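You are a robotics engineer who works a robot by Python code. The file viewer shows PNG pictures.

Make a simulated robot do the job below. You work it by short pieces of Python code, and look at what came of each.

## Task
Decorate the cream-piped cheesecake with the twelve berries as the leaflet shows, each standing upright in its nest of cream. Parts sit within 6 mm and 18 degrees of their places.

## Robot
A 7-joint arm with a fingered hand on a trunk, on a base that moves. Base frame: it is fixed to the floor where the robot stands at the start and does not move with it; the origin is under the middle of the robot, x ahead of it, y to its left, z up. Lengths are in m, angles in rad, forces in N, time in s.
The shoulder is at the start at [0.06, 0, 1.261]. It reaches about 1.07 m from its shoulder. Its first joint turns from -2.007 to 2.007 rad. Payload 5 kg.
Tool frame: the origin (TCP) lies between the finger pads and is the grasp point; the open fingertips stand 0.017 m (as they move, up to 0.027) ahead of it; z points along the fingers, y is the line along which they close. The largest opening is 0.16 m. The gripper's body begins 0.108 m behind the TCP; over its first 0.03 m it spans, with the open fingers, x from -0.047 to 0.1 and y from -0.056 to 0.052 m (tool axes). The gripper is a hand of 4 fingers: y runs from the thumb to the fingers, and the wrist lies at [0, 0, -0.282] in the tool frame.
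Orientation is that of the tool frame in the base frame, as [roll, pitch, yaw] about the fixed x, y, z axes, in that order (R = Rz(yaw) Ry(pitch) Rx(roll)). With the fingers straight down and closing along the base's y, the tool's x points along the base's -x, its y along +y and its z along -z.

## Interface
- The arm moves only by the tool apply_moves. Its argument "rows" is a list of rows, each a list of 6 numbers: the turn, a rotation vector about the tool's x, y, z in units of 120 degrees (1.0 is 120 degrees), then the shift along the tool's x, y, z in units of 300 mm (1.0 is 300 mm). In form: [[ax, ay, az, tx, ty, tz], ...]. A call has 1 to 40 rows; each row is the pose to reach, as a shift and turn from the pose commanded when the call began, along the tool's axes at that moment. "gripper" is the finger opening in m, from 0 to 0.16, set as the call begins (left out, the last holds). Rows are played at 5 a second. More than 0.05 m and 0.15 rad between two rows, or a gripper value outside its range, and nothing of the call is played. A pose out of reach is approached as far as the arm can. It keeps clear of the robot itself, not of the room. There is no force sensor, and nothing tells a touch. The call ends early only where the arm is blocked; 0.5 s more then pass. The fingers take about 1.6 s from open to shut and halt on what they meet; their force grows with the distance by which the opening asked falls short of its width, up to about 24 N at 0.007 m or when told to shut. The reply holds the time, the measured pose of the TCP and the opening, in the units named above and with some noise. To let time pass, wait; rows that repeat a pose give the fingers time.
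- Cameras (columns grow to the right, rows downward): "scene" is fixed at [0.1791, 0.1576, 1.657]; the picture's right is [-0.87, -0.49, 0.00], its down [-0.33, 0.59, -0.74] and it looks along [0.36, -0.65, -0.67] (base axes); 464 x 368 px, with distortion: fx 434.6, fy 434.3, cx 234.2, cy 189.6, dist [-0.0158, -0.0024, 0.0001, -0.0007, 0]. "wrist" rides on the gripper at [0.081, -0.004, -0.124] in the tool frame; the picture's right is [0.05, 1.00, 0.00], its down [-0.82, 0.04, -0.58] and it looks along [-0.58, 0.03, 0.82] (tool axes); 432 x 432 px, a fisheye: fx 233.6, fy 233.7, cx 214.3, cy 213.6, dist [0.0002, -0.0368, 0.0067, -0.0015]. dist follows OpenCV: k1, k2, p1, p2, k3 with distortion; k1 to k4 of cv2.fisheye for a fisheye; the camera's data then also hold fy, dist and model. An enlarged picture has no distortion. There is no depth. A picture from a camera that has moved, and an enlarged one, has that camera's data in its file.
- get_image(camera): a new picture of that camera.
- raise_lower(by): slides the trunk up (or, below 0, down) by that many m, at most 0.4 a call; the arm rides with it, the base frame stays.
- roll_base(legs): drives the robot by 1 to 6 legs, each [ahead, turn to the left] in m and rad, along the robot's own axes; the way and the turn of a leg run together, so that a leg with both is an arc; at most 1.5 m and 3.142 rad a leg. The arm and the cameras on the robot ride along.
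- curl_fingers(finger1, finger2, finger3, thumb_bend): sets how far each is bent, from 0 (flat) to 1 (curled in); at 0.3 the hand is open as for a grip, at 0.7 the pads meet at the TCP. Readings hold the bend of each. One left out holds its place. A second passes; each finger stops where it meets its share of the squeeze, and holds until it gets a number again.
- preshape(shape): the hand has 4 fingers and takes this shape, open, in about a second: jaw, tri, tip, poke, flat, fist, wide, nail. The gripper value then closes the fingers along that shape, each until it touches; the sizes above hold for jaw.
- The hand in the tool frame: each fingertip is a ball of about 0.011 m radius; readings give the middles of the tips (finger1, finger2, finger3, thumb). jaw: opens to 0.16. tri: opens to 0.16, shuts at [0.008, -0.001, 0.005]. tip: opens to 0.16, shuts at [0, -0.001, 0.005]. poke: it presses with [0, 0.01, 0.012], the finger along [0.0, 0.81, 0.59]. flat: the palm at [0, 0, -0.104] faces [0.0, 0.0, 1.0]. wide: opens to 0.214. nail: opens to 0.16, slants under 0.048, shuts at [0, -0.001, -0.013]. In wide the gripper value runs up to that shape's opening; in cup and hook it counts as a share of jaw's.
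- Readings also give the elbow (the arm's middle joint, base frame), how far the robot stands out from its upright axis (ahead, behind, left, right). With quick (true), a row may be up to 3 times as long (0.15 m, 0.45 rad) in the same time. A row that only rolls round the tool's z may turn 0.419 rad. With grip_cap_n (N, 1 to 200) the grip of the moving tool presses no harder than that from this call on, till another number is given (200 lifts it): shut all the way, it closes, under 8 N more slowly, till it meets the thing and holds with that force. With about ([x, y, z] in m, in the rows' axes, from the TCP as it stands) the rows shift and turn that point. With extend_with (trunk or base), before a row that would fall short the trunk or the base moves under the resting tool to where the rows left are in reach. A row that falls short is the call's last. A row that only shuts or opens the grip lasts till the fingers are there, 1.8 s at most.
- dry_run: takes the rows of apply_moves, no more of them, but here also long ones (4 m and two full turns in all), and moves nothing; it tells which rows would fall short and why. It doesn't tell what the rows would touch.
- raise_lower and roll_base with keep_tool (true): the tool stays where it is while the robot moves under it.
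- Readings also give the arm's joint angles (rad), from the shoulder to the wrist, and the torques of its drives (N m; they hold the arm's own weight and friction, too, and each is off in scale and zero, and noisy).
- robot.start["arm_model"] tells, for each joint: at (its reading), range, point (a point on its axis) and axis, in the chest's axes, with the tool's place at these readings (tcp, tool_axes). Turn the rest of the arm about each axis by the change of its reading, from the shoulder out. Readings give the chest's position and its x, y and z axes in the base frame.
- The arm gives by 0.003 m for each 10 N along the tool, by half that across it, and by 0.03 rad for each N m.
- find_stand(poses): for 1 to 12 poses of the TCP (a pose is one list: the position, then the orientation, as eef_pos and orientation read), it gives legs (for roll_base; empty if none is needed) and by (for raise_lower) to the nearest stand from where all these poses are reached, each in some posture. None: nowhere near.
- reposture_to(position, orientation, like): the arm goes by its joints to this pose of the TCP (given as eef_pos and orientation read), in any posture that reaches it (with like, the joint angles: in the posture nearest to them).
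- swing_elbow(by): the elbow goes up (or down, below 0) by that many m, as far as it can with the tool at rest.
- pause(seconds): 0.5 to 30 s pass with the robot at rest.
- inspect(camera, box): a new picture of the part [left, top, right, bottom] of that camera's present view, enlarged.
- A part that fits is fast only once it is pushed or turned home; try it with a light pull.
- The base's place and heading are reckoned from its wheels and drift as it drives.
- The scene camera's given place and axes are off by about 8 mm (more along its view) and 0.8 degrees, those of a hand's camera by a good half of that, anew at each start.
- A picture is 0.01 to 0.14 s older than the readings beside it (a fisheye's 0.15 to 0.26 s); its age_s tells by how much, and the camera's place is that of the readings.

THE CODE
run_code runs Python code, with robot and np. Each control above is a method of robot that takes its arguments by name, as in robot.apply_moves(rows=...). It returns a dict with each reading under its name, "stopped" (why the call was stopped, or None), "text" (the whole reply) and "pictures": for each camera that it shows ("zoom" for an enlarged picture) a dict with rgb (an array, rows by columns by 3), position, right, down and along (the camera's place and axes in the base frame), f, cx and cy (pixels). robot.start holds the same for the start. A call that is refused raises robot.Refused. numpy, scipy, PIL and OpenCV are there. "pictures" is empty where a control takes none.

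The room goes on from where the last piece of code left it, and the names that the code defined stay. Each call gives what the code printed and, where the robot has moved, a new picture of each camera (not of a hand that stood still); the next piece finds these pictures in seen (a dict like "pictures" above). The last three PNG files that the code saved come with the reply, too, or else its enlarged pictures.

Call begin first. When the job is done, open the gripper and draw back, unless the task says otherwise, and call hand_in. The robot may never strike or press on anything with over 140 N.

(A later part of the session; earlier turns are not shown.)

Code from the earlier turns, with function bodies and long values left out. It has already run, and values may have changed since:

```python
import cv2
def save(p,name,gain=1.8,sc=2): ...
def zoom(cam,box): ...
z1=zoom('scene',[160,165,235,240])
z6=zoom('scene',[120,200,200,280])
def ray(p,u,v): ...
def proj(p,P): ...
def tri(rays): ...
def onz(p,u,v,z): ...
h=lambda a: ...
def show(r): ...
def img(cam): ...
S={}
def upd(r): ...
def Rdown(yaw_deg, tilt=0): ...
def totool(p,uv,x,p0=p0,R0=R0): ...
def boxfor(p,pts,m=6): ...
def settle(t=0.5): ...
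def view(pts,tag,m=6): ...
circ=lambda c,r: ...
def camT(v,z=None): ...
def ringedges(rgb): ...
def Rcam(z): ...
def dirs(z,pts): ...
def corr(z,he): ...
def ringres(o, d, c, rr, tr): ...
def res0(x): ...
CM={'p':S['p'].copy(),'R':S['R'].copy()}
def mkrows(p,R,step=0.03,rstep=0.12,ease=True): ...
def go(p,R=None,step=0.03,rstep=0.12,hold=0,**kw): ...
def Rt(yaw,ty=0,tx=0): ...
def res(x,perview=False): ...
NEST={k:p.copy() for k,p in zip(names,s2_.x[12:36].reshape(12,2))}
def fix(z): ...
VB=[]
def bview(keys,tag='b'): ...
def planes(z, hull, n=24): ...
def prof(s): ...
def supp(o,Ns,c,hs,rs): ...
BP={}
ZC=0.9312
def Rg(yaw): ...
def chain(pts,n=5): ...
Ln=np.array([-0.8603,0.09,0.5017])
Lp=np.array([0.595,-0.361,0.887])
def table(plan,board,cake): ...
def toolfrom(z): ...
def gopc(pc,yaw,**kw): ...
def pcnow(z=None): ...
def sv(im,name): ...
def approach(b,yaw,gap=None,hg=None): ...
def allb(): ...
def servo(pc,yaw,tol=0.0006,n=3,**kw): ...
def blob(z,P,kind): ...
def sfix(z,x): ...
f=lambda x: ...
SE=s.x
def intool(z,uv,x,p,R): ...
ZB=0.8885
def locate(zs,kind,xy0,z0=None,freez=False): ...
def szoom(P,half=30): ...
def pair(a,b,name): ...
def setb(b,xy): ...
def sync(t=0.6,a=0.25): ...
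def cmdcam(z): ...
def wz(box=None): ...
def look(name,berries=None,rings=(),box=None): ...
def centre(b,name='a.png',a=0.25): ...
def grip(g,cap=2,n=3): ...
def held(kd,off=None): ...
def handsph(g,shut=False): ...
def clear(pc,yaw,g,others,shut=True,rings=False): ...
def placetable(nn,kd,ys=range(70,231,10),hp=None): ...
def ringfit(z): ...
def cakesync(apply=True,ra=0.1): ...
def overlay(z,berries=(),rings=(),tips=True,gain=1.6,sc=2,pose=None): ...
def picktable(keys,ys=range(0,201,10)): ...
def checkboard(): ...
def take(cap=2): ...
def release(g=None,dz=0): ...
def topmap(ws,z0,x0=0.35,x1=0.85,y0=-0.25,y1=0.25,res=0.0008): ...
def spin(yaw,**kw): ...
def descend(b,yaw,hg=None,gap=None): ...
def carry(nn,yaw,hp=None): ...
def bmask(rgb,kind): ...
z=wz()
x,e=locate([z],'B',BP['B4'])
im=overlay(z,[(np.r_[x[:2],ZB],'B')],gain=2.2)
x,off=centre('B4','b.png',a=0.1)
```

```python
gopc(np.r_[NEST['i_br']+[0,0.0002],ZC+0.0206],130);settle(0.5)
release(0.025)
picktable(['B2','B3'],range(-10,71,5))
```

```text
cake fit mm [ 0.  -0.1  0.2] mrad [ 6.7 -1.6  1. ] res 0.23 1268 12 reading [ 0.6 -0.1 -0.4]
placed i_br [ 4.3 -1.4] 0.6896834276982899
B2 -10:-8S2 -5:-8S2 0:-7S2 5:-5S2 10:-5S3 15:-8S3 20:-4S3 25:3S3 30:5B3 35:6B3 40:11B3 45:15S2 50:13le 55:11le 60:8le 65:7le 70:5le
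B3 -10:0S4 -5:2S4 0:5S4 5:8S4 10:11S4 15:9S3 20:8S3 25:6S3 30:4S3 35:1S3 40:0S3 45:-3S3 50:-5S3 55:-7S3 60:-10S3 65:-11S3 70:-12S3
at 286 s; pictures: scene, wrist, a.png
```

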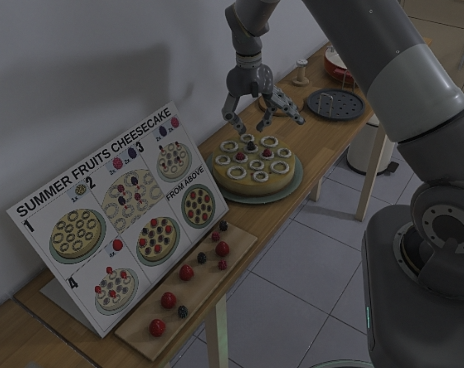

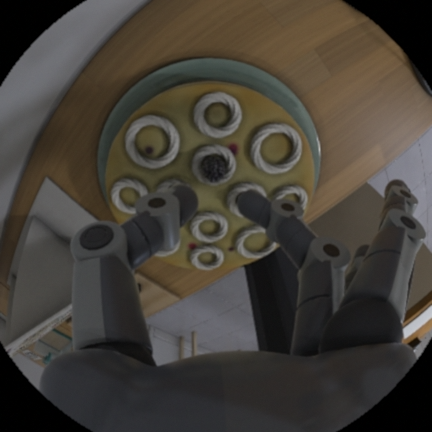

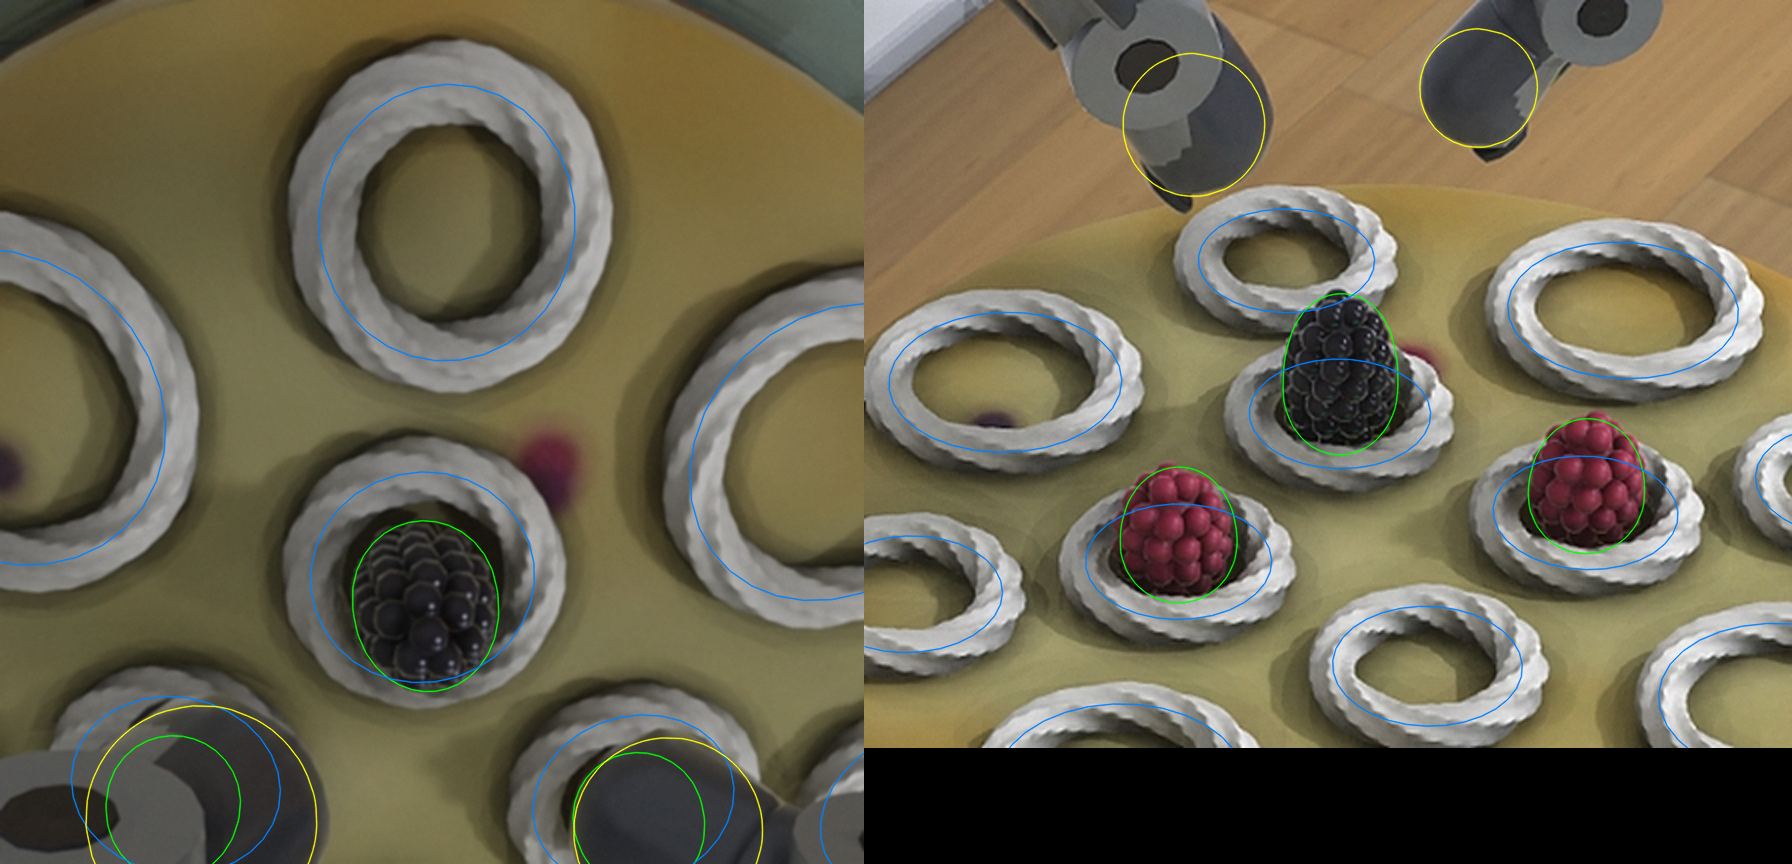

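```python
x,off=descend('B3',371)
```

```text
spun [1.089, 0.283, 0.255, 2.257, -0.25, 0.744, -2.4]
hover [ 0.6  0.8 -1. ] [ 6.   1.  -3.9] located [ 0.5128 -0.2025  0.0001] 0.25581226806647456 was [ 0.5127 -0.2028] q [0.3, 0.524, 0.281, 2.231, -0.354, 0.475, -1.377]
mid [ 0.9  0.7 -1.5] [ 5.6  0.2 -4.5] [ 0.5129 -0.202   0.0001] 0.29107220765622804
down [ 0.8  0.1 -0.6] [-0.9  3.9  5.2] h 19.8 berry in tool (mm) [-0.6 -0.5 -0. ] 0.2868919832396967 gap 0.0327 [[-0.0009, 0.0269, 0.006], [0.0003, -0.0284, 0.0057]]
down [-0.1  0.5 -0.6] [-0.9  3.9  5.2] h 19.9 berry in tool (mm) [-0.6 -0.4 -0. ] 0.2823307455479511 gap 0.0327 [[-0.0009, 0.0269, 0.006], [0.0003, -0.0284, 0.0057]]
at 310 s; pictures: scene, wrist, b.png, a.png
```

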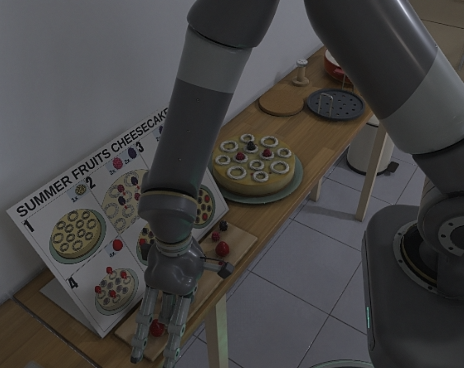

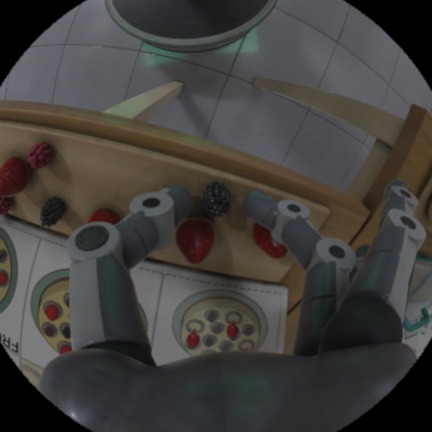

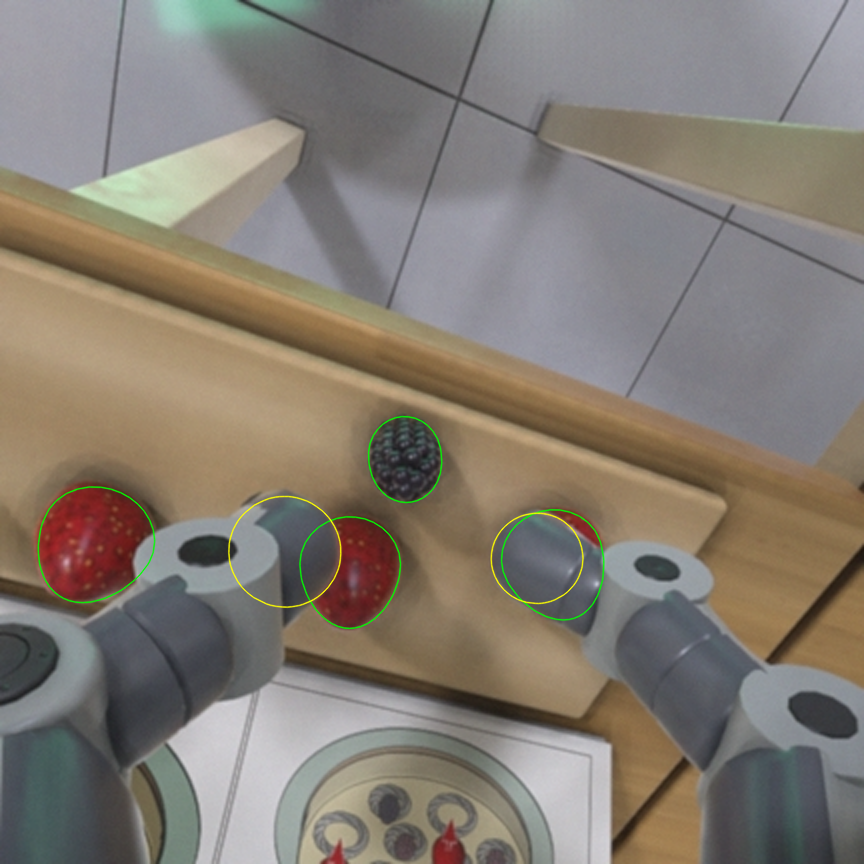

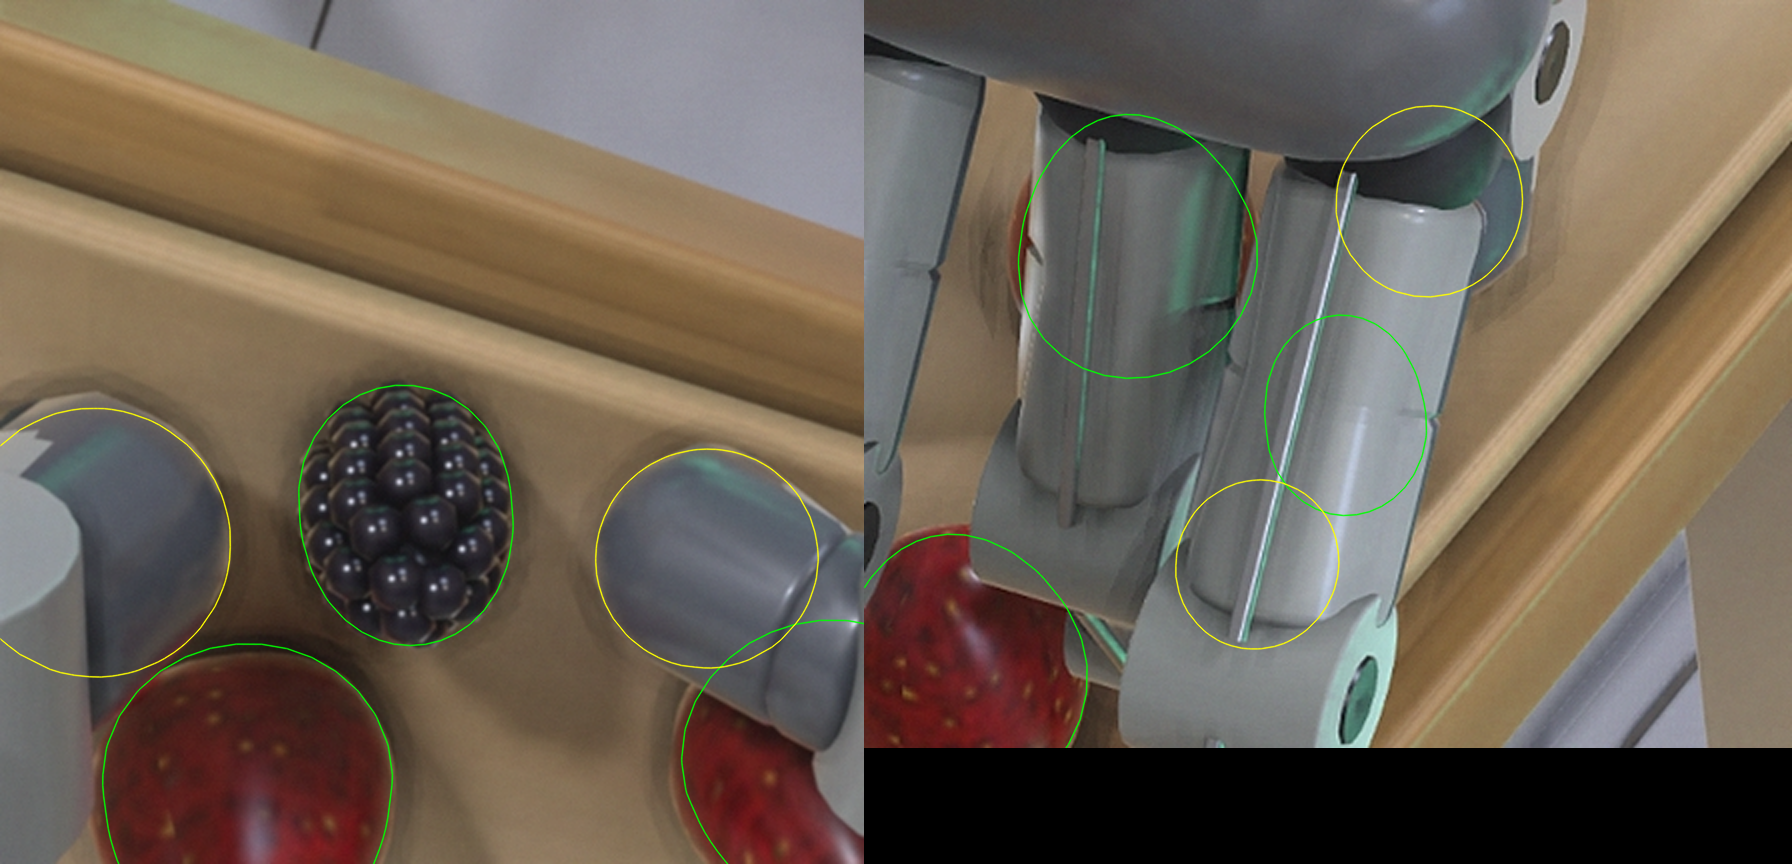

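```python
gopc(np.r_[BP['B3'],ZB+S['hg']],371);x,off=centre('B3','b.png',a=0.1)
assert np.linalg.norm(off)<0.0009
take();carry('i_fl',128)
```

```text
down [ 0.8  0.2 -1. ] [-4.3 -1.5 -3. ] h 19.9 berry in tool (mm) [0.7 0.2 0. ] 0.27900867945507996 gap 0.0327 [[-0.0009, 0.0269, 0.006], [0.0003, -0.0284, 0.0057]]
gap 0.017
held gap 0.017 None None
spun [0.265, 0.312, -0.585, 2.265, 0.017, 0.745, 1.637]
cake fit mm [-0.6 -0.8  0.3] mrad [ 2.4 -2.6  1.2] res 0.20 1565 12 reading [ 0.2  0.9 -1.1]
cake fit mm [-0.1 -0.8 -0.9] mrad [ 2.1 -2.7  1.6] res 0.20 1455 12 reading [ 0.5  0.5 -2.2]
cake fit mm [ 0.8 -0.2  0.3] mrad [ 4.2 -2.   1.4] res 0.19 1388 12 reading [ 1.6  0.5 -1.2]
at [ 0.8 -0.2 21.1] gap 0.017 q [0.572, 0.759, -0.44, 1.796, 0.194, 0.801, 1.396]
at 341 s; pictures: scene, wrist, b.png, a.png, c.png
```

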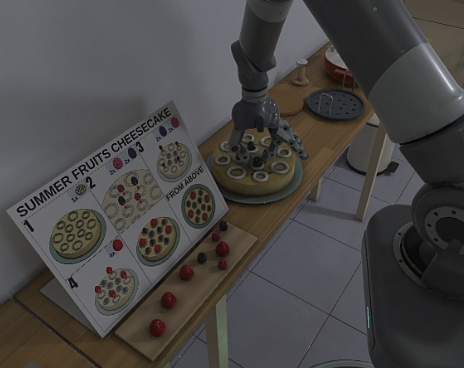

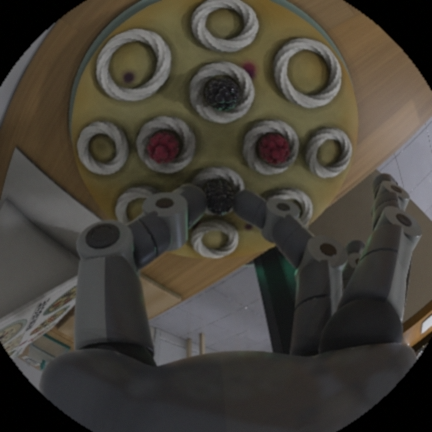

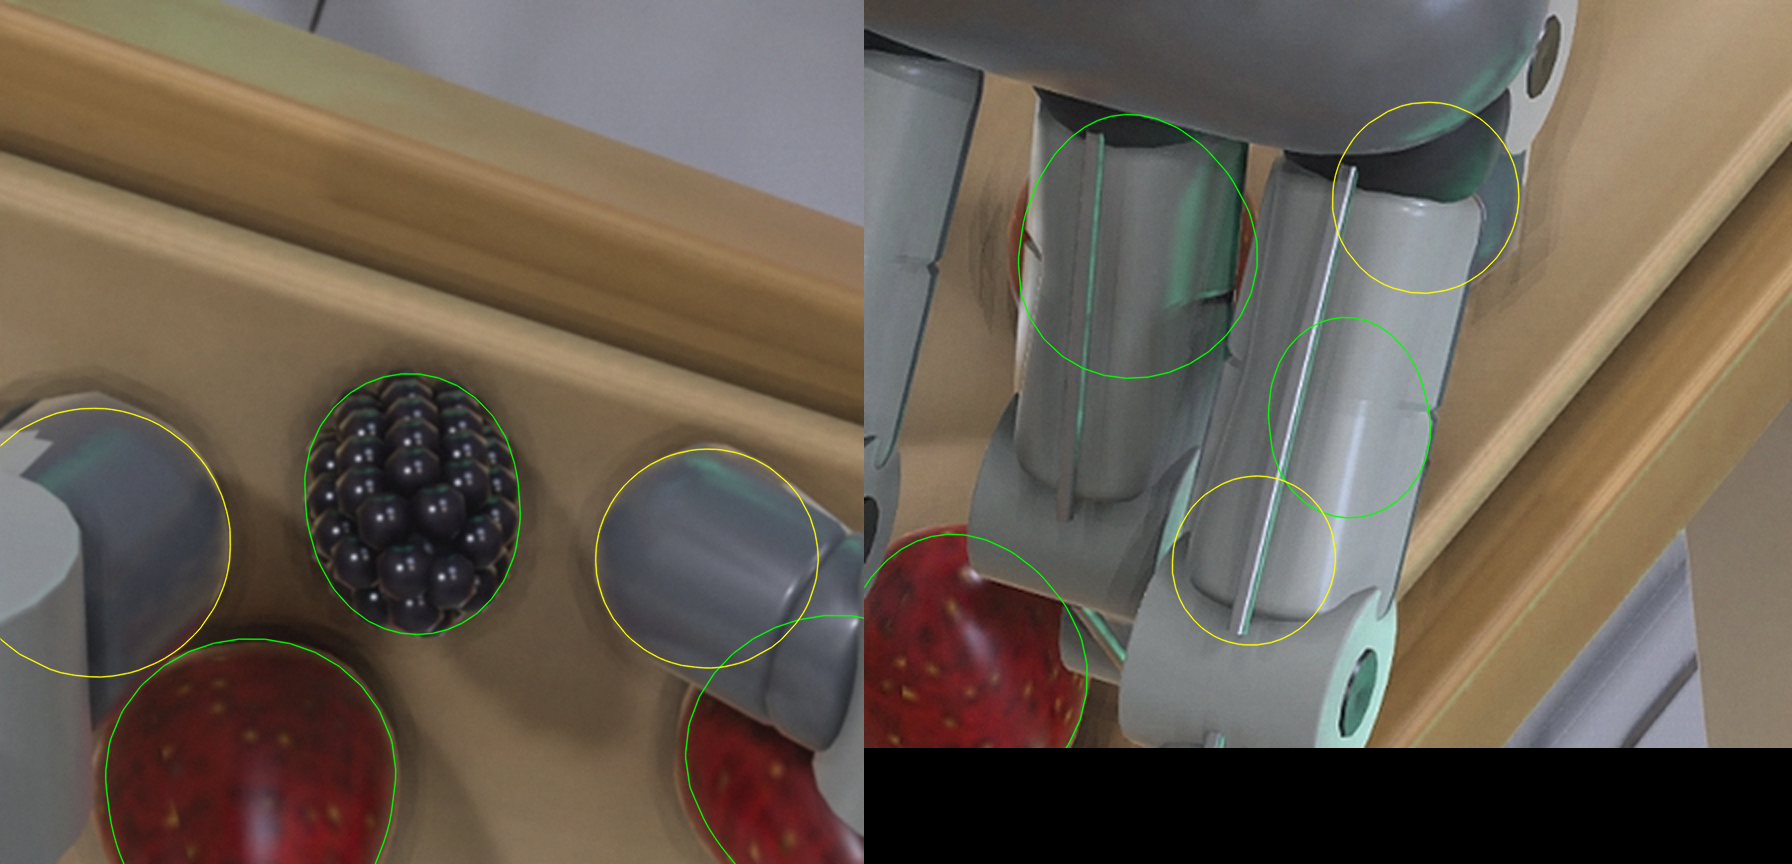

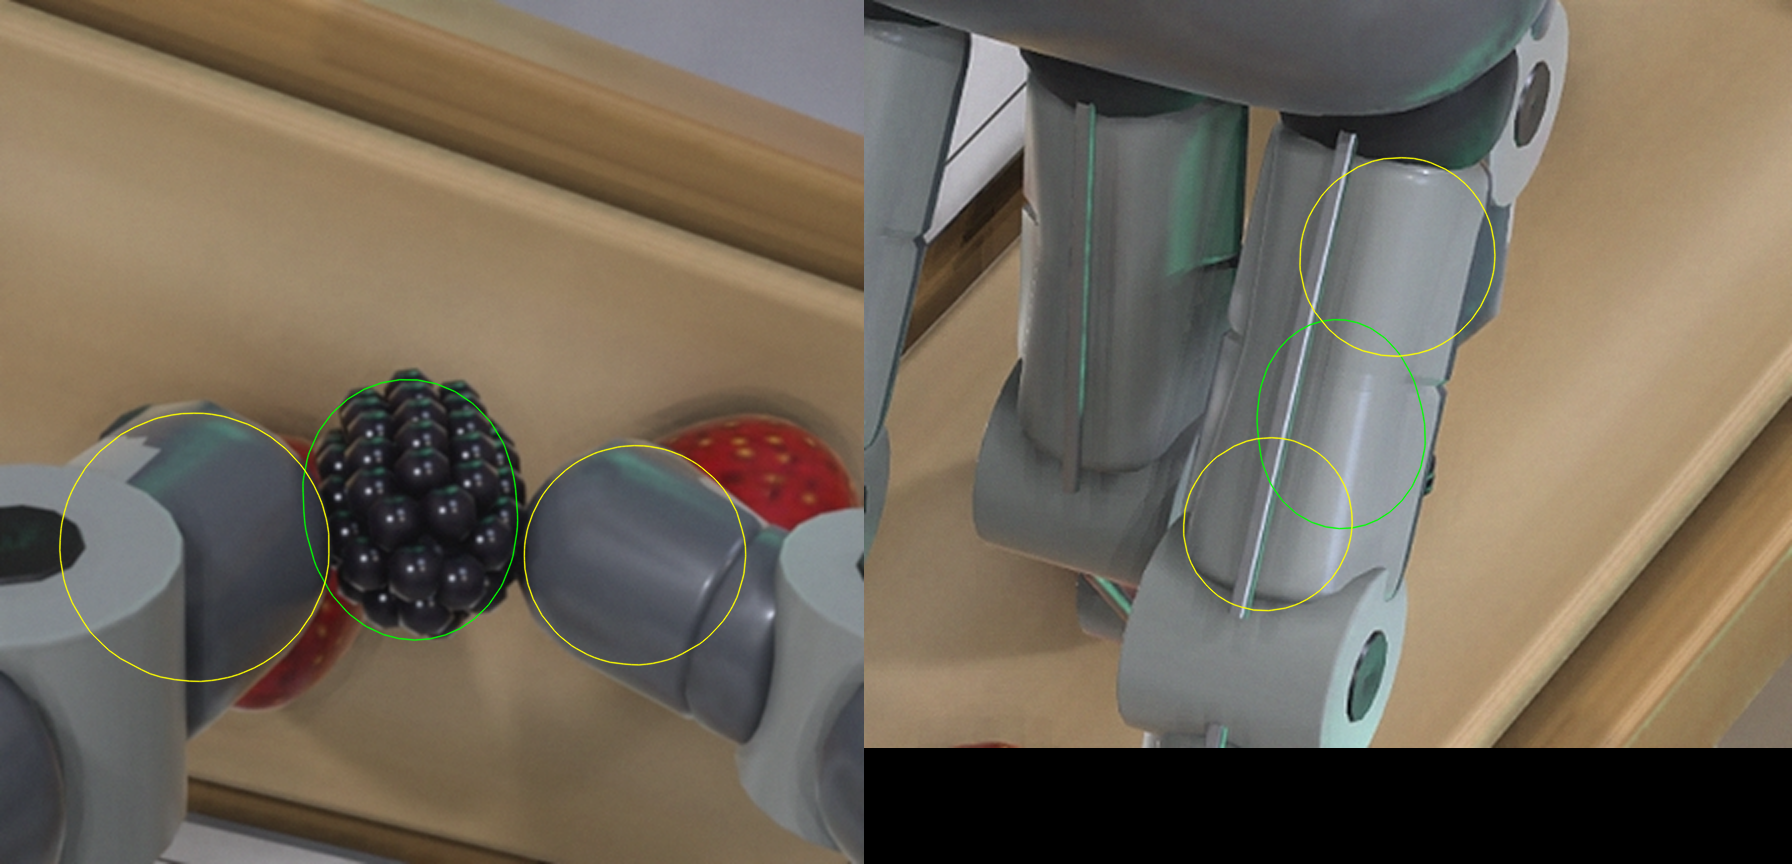

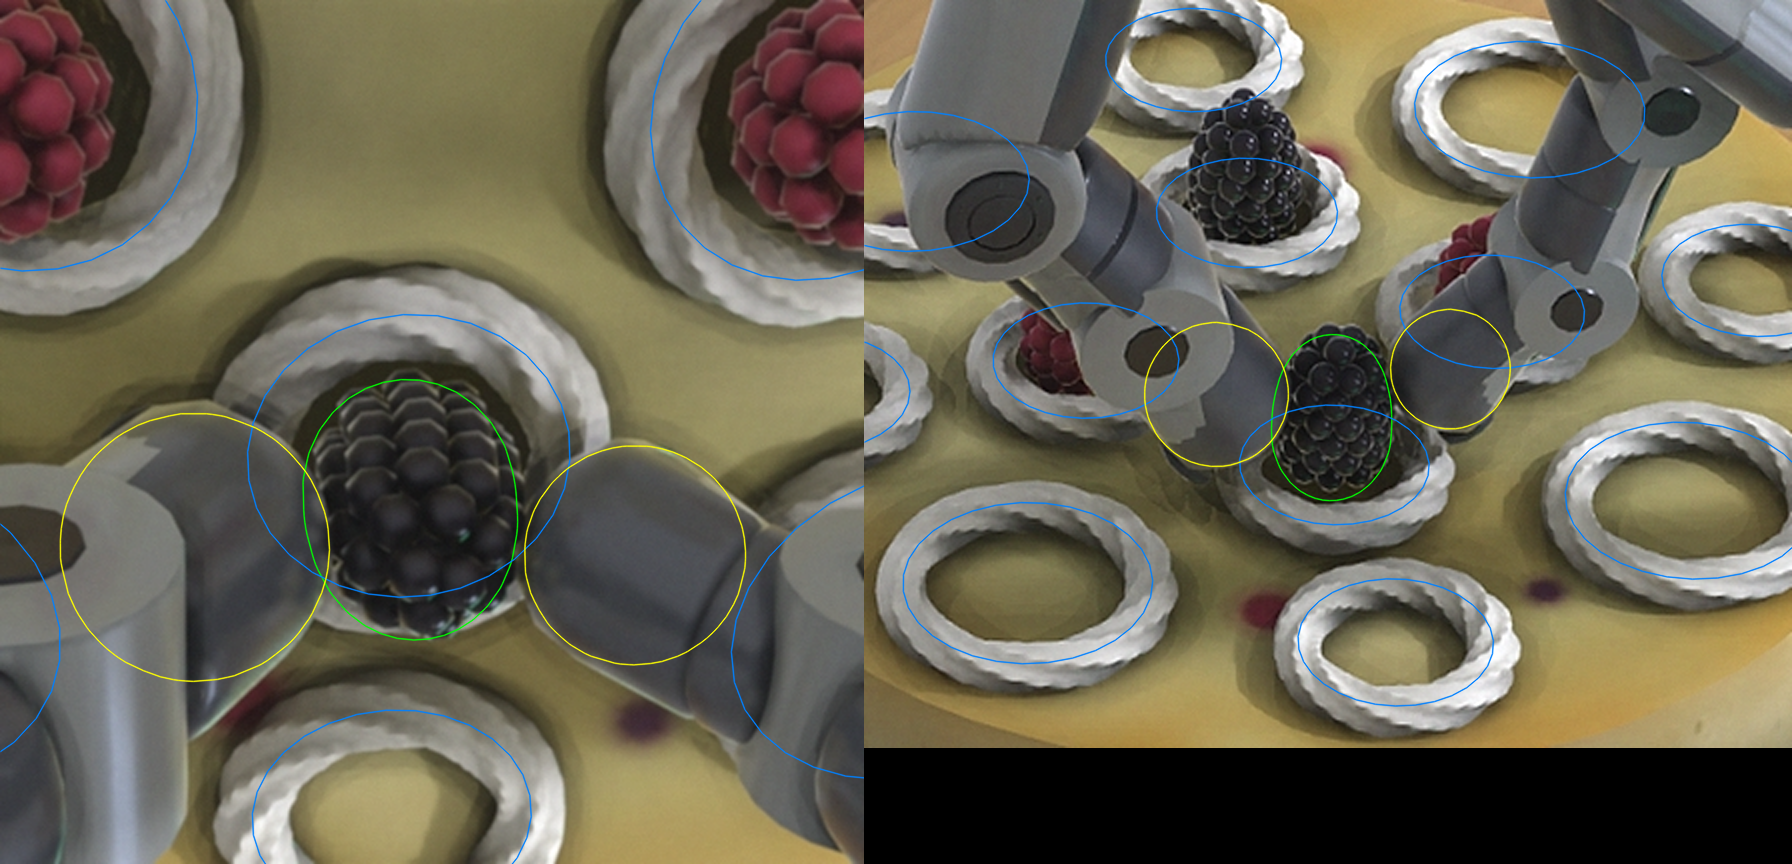

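```python
gopc(pcnow()-0.001*CM['R'][:,0]-[0,0,0.0006],128);settle(0.5)
release(0.025)
picktable(['R2','R4','B1','B2'])
for nn,kd in [('o_br','R'),('o_fl','R'),('o_bl','B'),('o_fr','B')]: placetable(nn,kd,range(40,291,10))
```

```text
cake fit mm [-1.1  0.8 -0.4] mrad [ 2.7 -4.9  1.1] res 0.24 1512 12 reading [-0.7  1.2 -1.7]
placed i_fl [ 1.6 -1.9] 1.190237431779196
R2 0:-5S1 10:-10S1 20:-12S1 30:-13S1 40:-12S1 50:-9S1 60:-4S1 70:0S1 80:0B2 90:-4B2 100:-5B2 110:-3B2 120:0B2 130:5B2 140:11B2 150:10S1 160:6S1 170:1S1 180:-3S1 190:-7S1 200:-11S1
R4 0:-12B1 10:-12B1 20:-9B1 30:-4S1 40:-10S1 50:-11S1 60:-11S1 70:-8S1 80:-8le 90:-8le 100:-6le 110:-2le 120:2le 130:6le 140:3B1 150:-1B1 160:-6B1 170:-10B1 180:-11B1 190:-10le 200:-12le
B1 0:-8R4 10:-6R4 20:-3R4 30:0R4 40:4le 50:-1le 60:-6le 70:-9le 80:-10le 90:-10le 100:-8le 110:-5le 120:0le 130:4le 140:2R4 150:-2R4 160:-10ca 170:-11ca 180:-12R4 190:-11ca 200:-11ca
B2 0:-7S2 10:-5S3 20:-4S3 30:8S2 40:13S2 50:13le 60:8le 70:5le 80:4le 90:1R2 100:0R2 110:2R2 120:3S1 130:-2S1 140:-6S1 150:-7S1 160:-5S2 170:-7S2 180:-7S2 190:-5le 200:-10le
o_br own ring -0.2 40:-1/3.2 50:-1/3.1 60:0/3.7 70:7/5.5 80:12/8.5 90:16/10.5 100:20/10.4 110:24/10.3 120:27/10.6 130:28/9.6 140:25/8.0 150:22/7.2 160:18/7.3 170:14/8.2 180:9/5.4 190:5/1.8 200:1/-0.6 210:0/-1.5 220:-1/-1.3 230:0/-1.5 240:2/-0.3 250:6/2.3 260:10/6.1 270:14/8.0 280:19/7.2 290:22/7.3
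o_fl own ring -0.2 40:-1/-1.3 50:0/-1.5 60:2/-0.3 70:6/2.4 80:10/6.1 90:14/8.1 100:19/7.3 110:22/7.4 120:26/8.3 130:29/10.1 140:26/10.5 150:23/10.4 160:20/10.3 170:16/10.6 180:11/7.9 190:6/5.1 200:-1/3.5 210:0/3.1 220:-1/3.2 230:-1/3.1 240:0/3.7 250:7/5.5 260:12/8.5 270:17/10.6 280:20/10.5 290:9/10.4
o_bl own ring 0.7 40:2/9.8 50:18/10.0 60:24/9.9 70:21/9.8 80:16/10.1 90:11/8.1 100:9/5.2 110:4/3.7 120:3/3.3 130:2/3.4 140:3/3.3 150:6/3.9 160:10/5.6 170:11/8.7 180:18/10.0 190:21/9.9 200:24/9.8 210:13/10.2 220:0/9.4 230:-10/7.7 240:-9/6.8 250:-8/6.9 260:-3/7.9 270:7/5.3 280:7/1.5 290:4/-0.9
o_fr own ring 0.7 40:29/9.4 50:26/7.8 60:22/6.9 70:19/7.0 80:15/8.0 90:10/5.2 100:7/1.4 110:3/-1.0 120:1/-1.9 130:0/-1.7 140:2/-1.8 150:4/-0.7 160:7/2.0 170:11/6.0 180:15/7.6 190:20/6.8 200:23/6.9 210:27/7.8 220:30/9.7 230:27/10.1 240:24/9.9 250:21/9.9 260:16/10.2 270:11/8.0 280:9/5.1 290:4/3.7
at 348 s; pictures: scene, wrist, a.png
```

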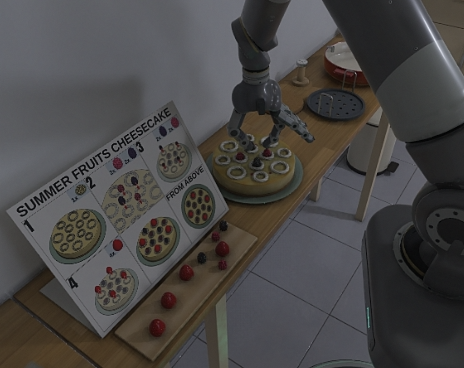

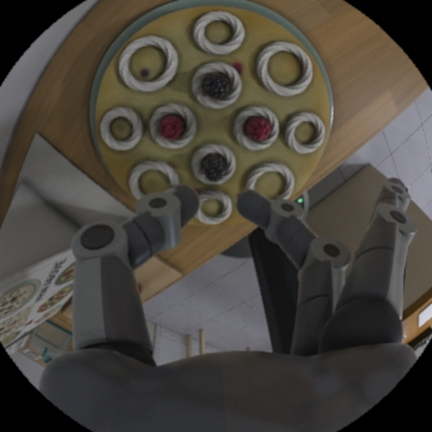

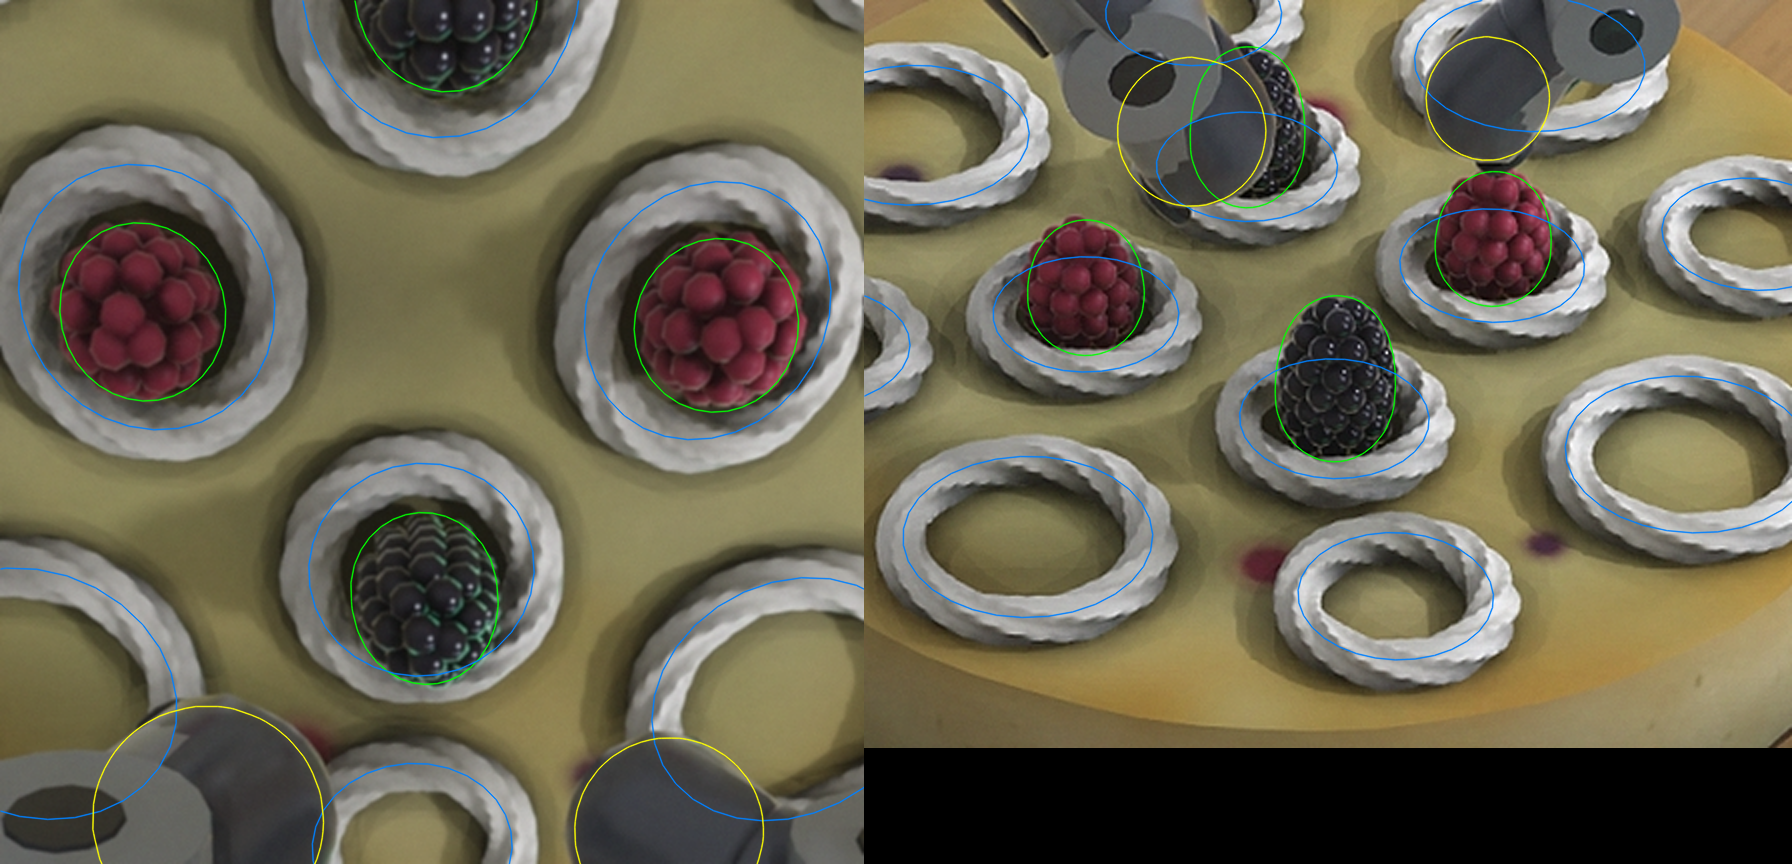

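```python
a=tri([ray(fix(VB[8]['z']),232/1.3,139/1.3),ray(sfix(z1,SE),*h((746,441)))]);b_=tri([ray(fix(VB[0]['z']),77,312),ray(fix(VB[9]['z']),(608-562)/1.3,68/1.3),ray(sfix(z6,SE),*h((762,404)))])
print(a,(a[0]-Lp)@Ln,b_,(b_[0]-Lp)@Ln)
x,off=descend('R2',144)
```

```text
(array([ 0.5838, -0.4982,  0.8913]), [np.float64(0.0005092372666110753), np.float64(0.0005092372666110649)]) -0.0005257562806569117 (array([ 0.5973, -0.3647,  0.8921]), [np.float64(0.0014380346299641155), np.float64(0.00130779034642947), np.float64(0.0006119399669239921)]) 0.00021753272040477846
hover [-0.3 -1.   0.1] [ 3.8 -1.6  2.6] located [ 0.5019 -0.341   0.0003] 0.1562818476392679 was [ 0.503  -0.3412] q [-0.003, 0.496, -0.363, 2.299, 0.197, 0.492, 1.808]
mid [0.9 0.1 0.2] [-1.6  3.  -1.4] [ 0.5024 -0.3415  0.0004] 0.14192617339760216
down [0.8 0.8 1. ] [-0.4  3.  -2.7] h 18.0 berry in tool (mm) [-0.2 -0.3 -0. ] 0.1783439825188501 gap 0.033 [[-0.0006, 0.0281, 0.0061], [0.0002, -0.0301, 0.0037]]
at 359 s; pictures: scene, wrist, b.png, a.png
```

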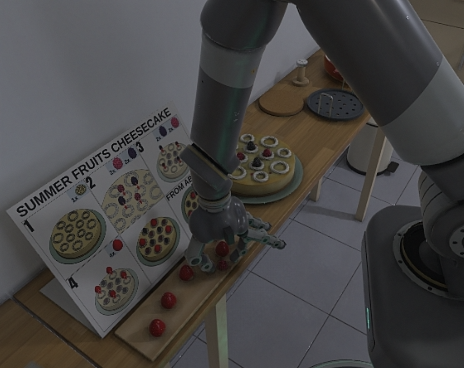

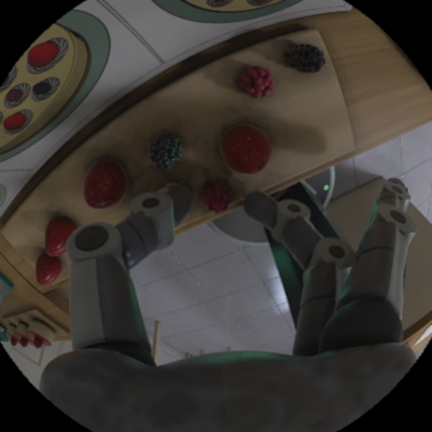

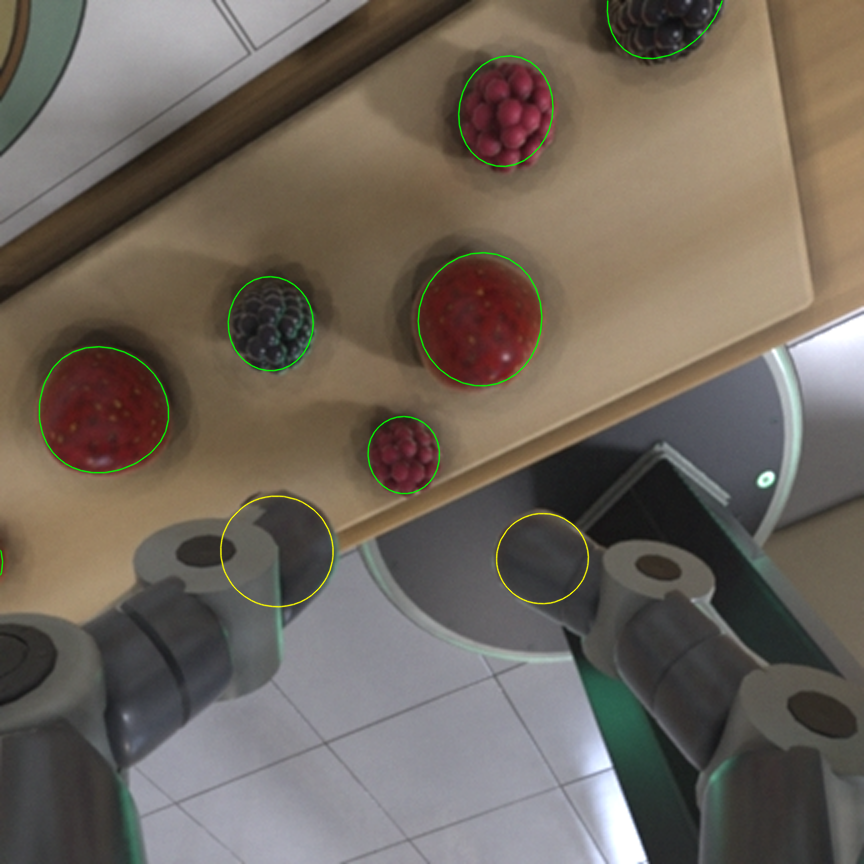

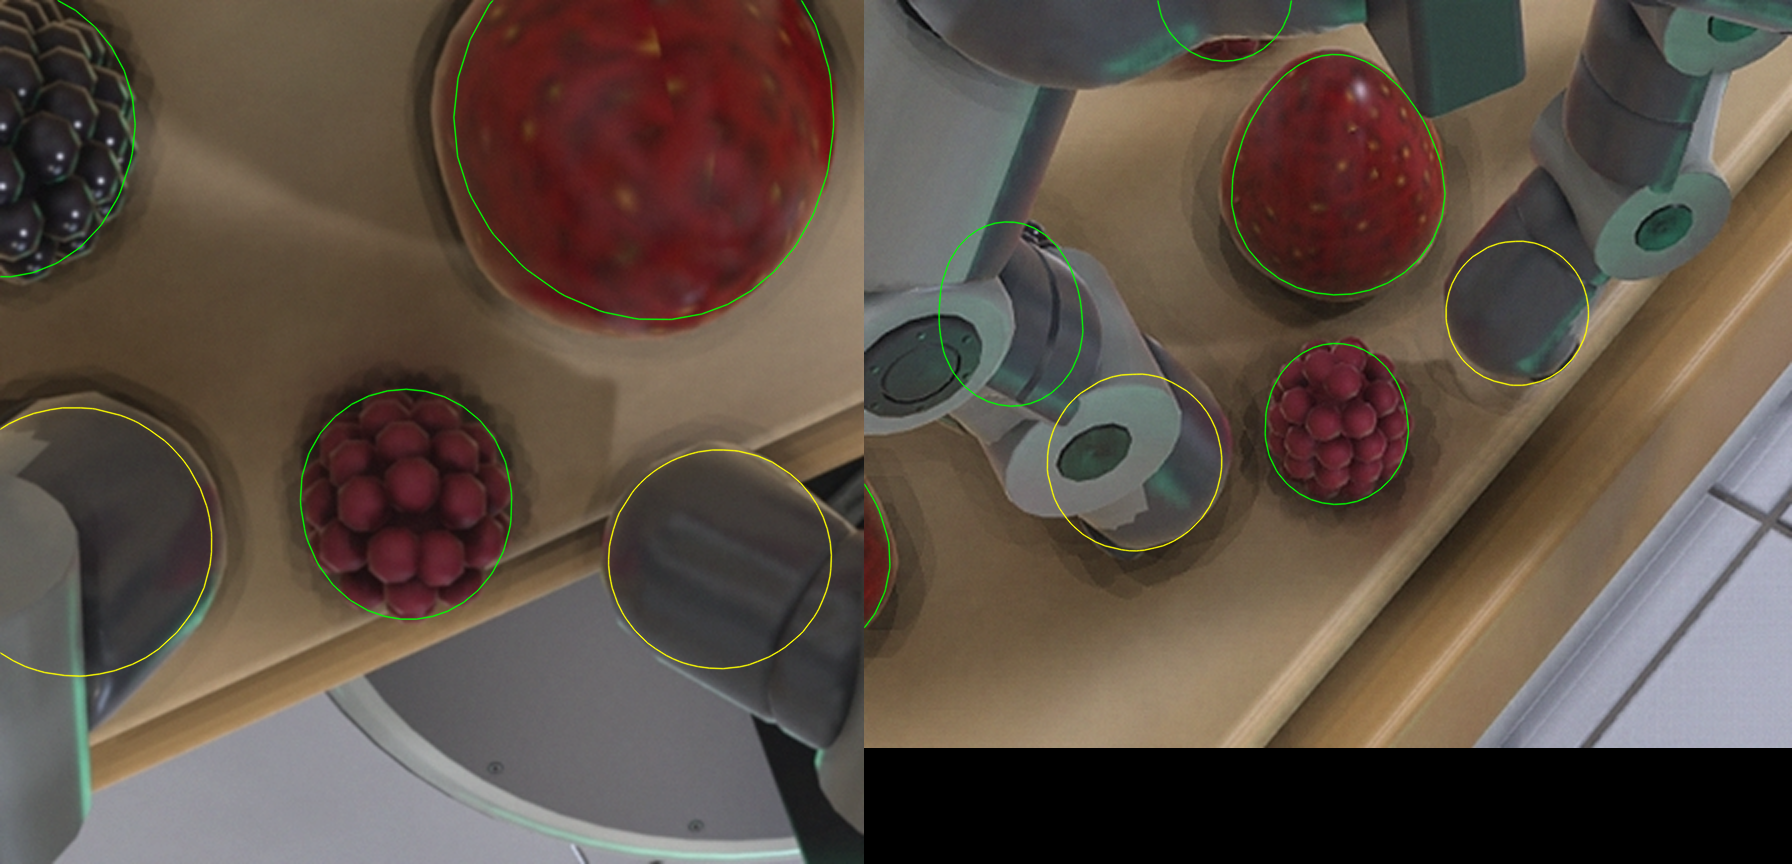

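```python
take();carry('o_br',128)
```

```text
gap 0.0146
held gap 0.0146 [0.1 0.7 0. ] 0.25972059788950363
cake fit mm [-0.7 -0.7  0.1] mrad [5.2 5.6 0.8] res 0.26 790 11 reading [ 0.7  0.4 -0.8]
cake fit mm [-0.7  1.1  1.3] mrad [3.3 4.9 0.9] res 0.21 681 12 reading [0.6 1.6 0.4]
cake fit mm [ 1.2 -0.4  0.3] mrad [ 0.5  2.5 -0. ] res 0.21 597 12 reading [ 1.4 -0.1 -0.4]
at [ 1.2 -0.4 20.6] gap 0.0146 q [0.688, 0.995, -0.464, 1.321, 0.12, 1.1, 1.314]
at 378 s; pictures: scene, wrist, a.png, c.png
```

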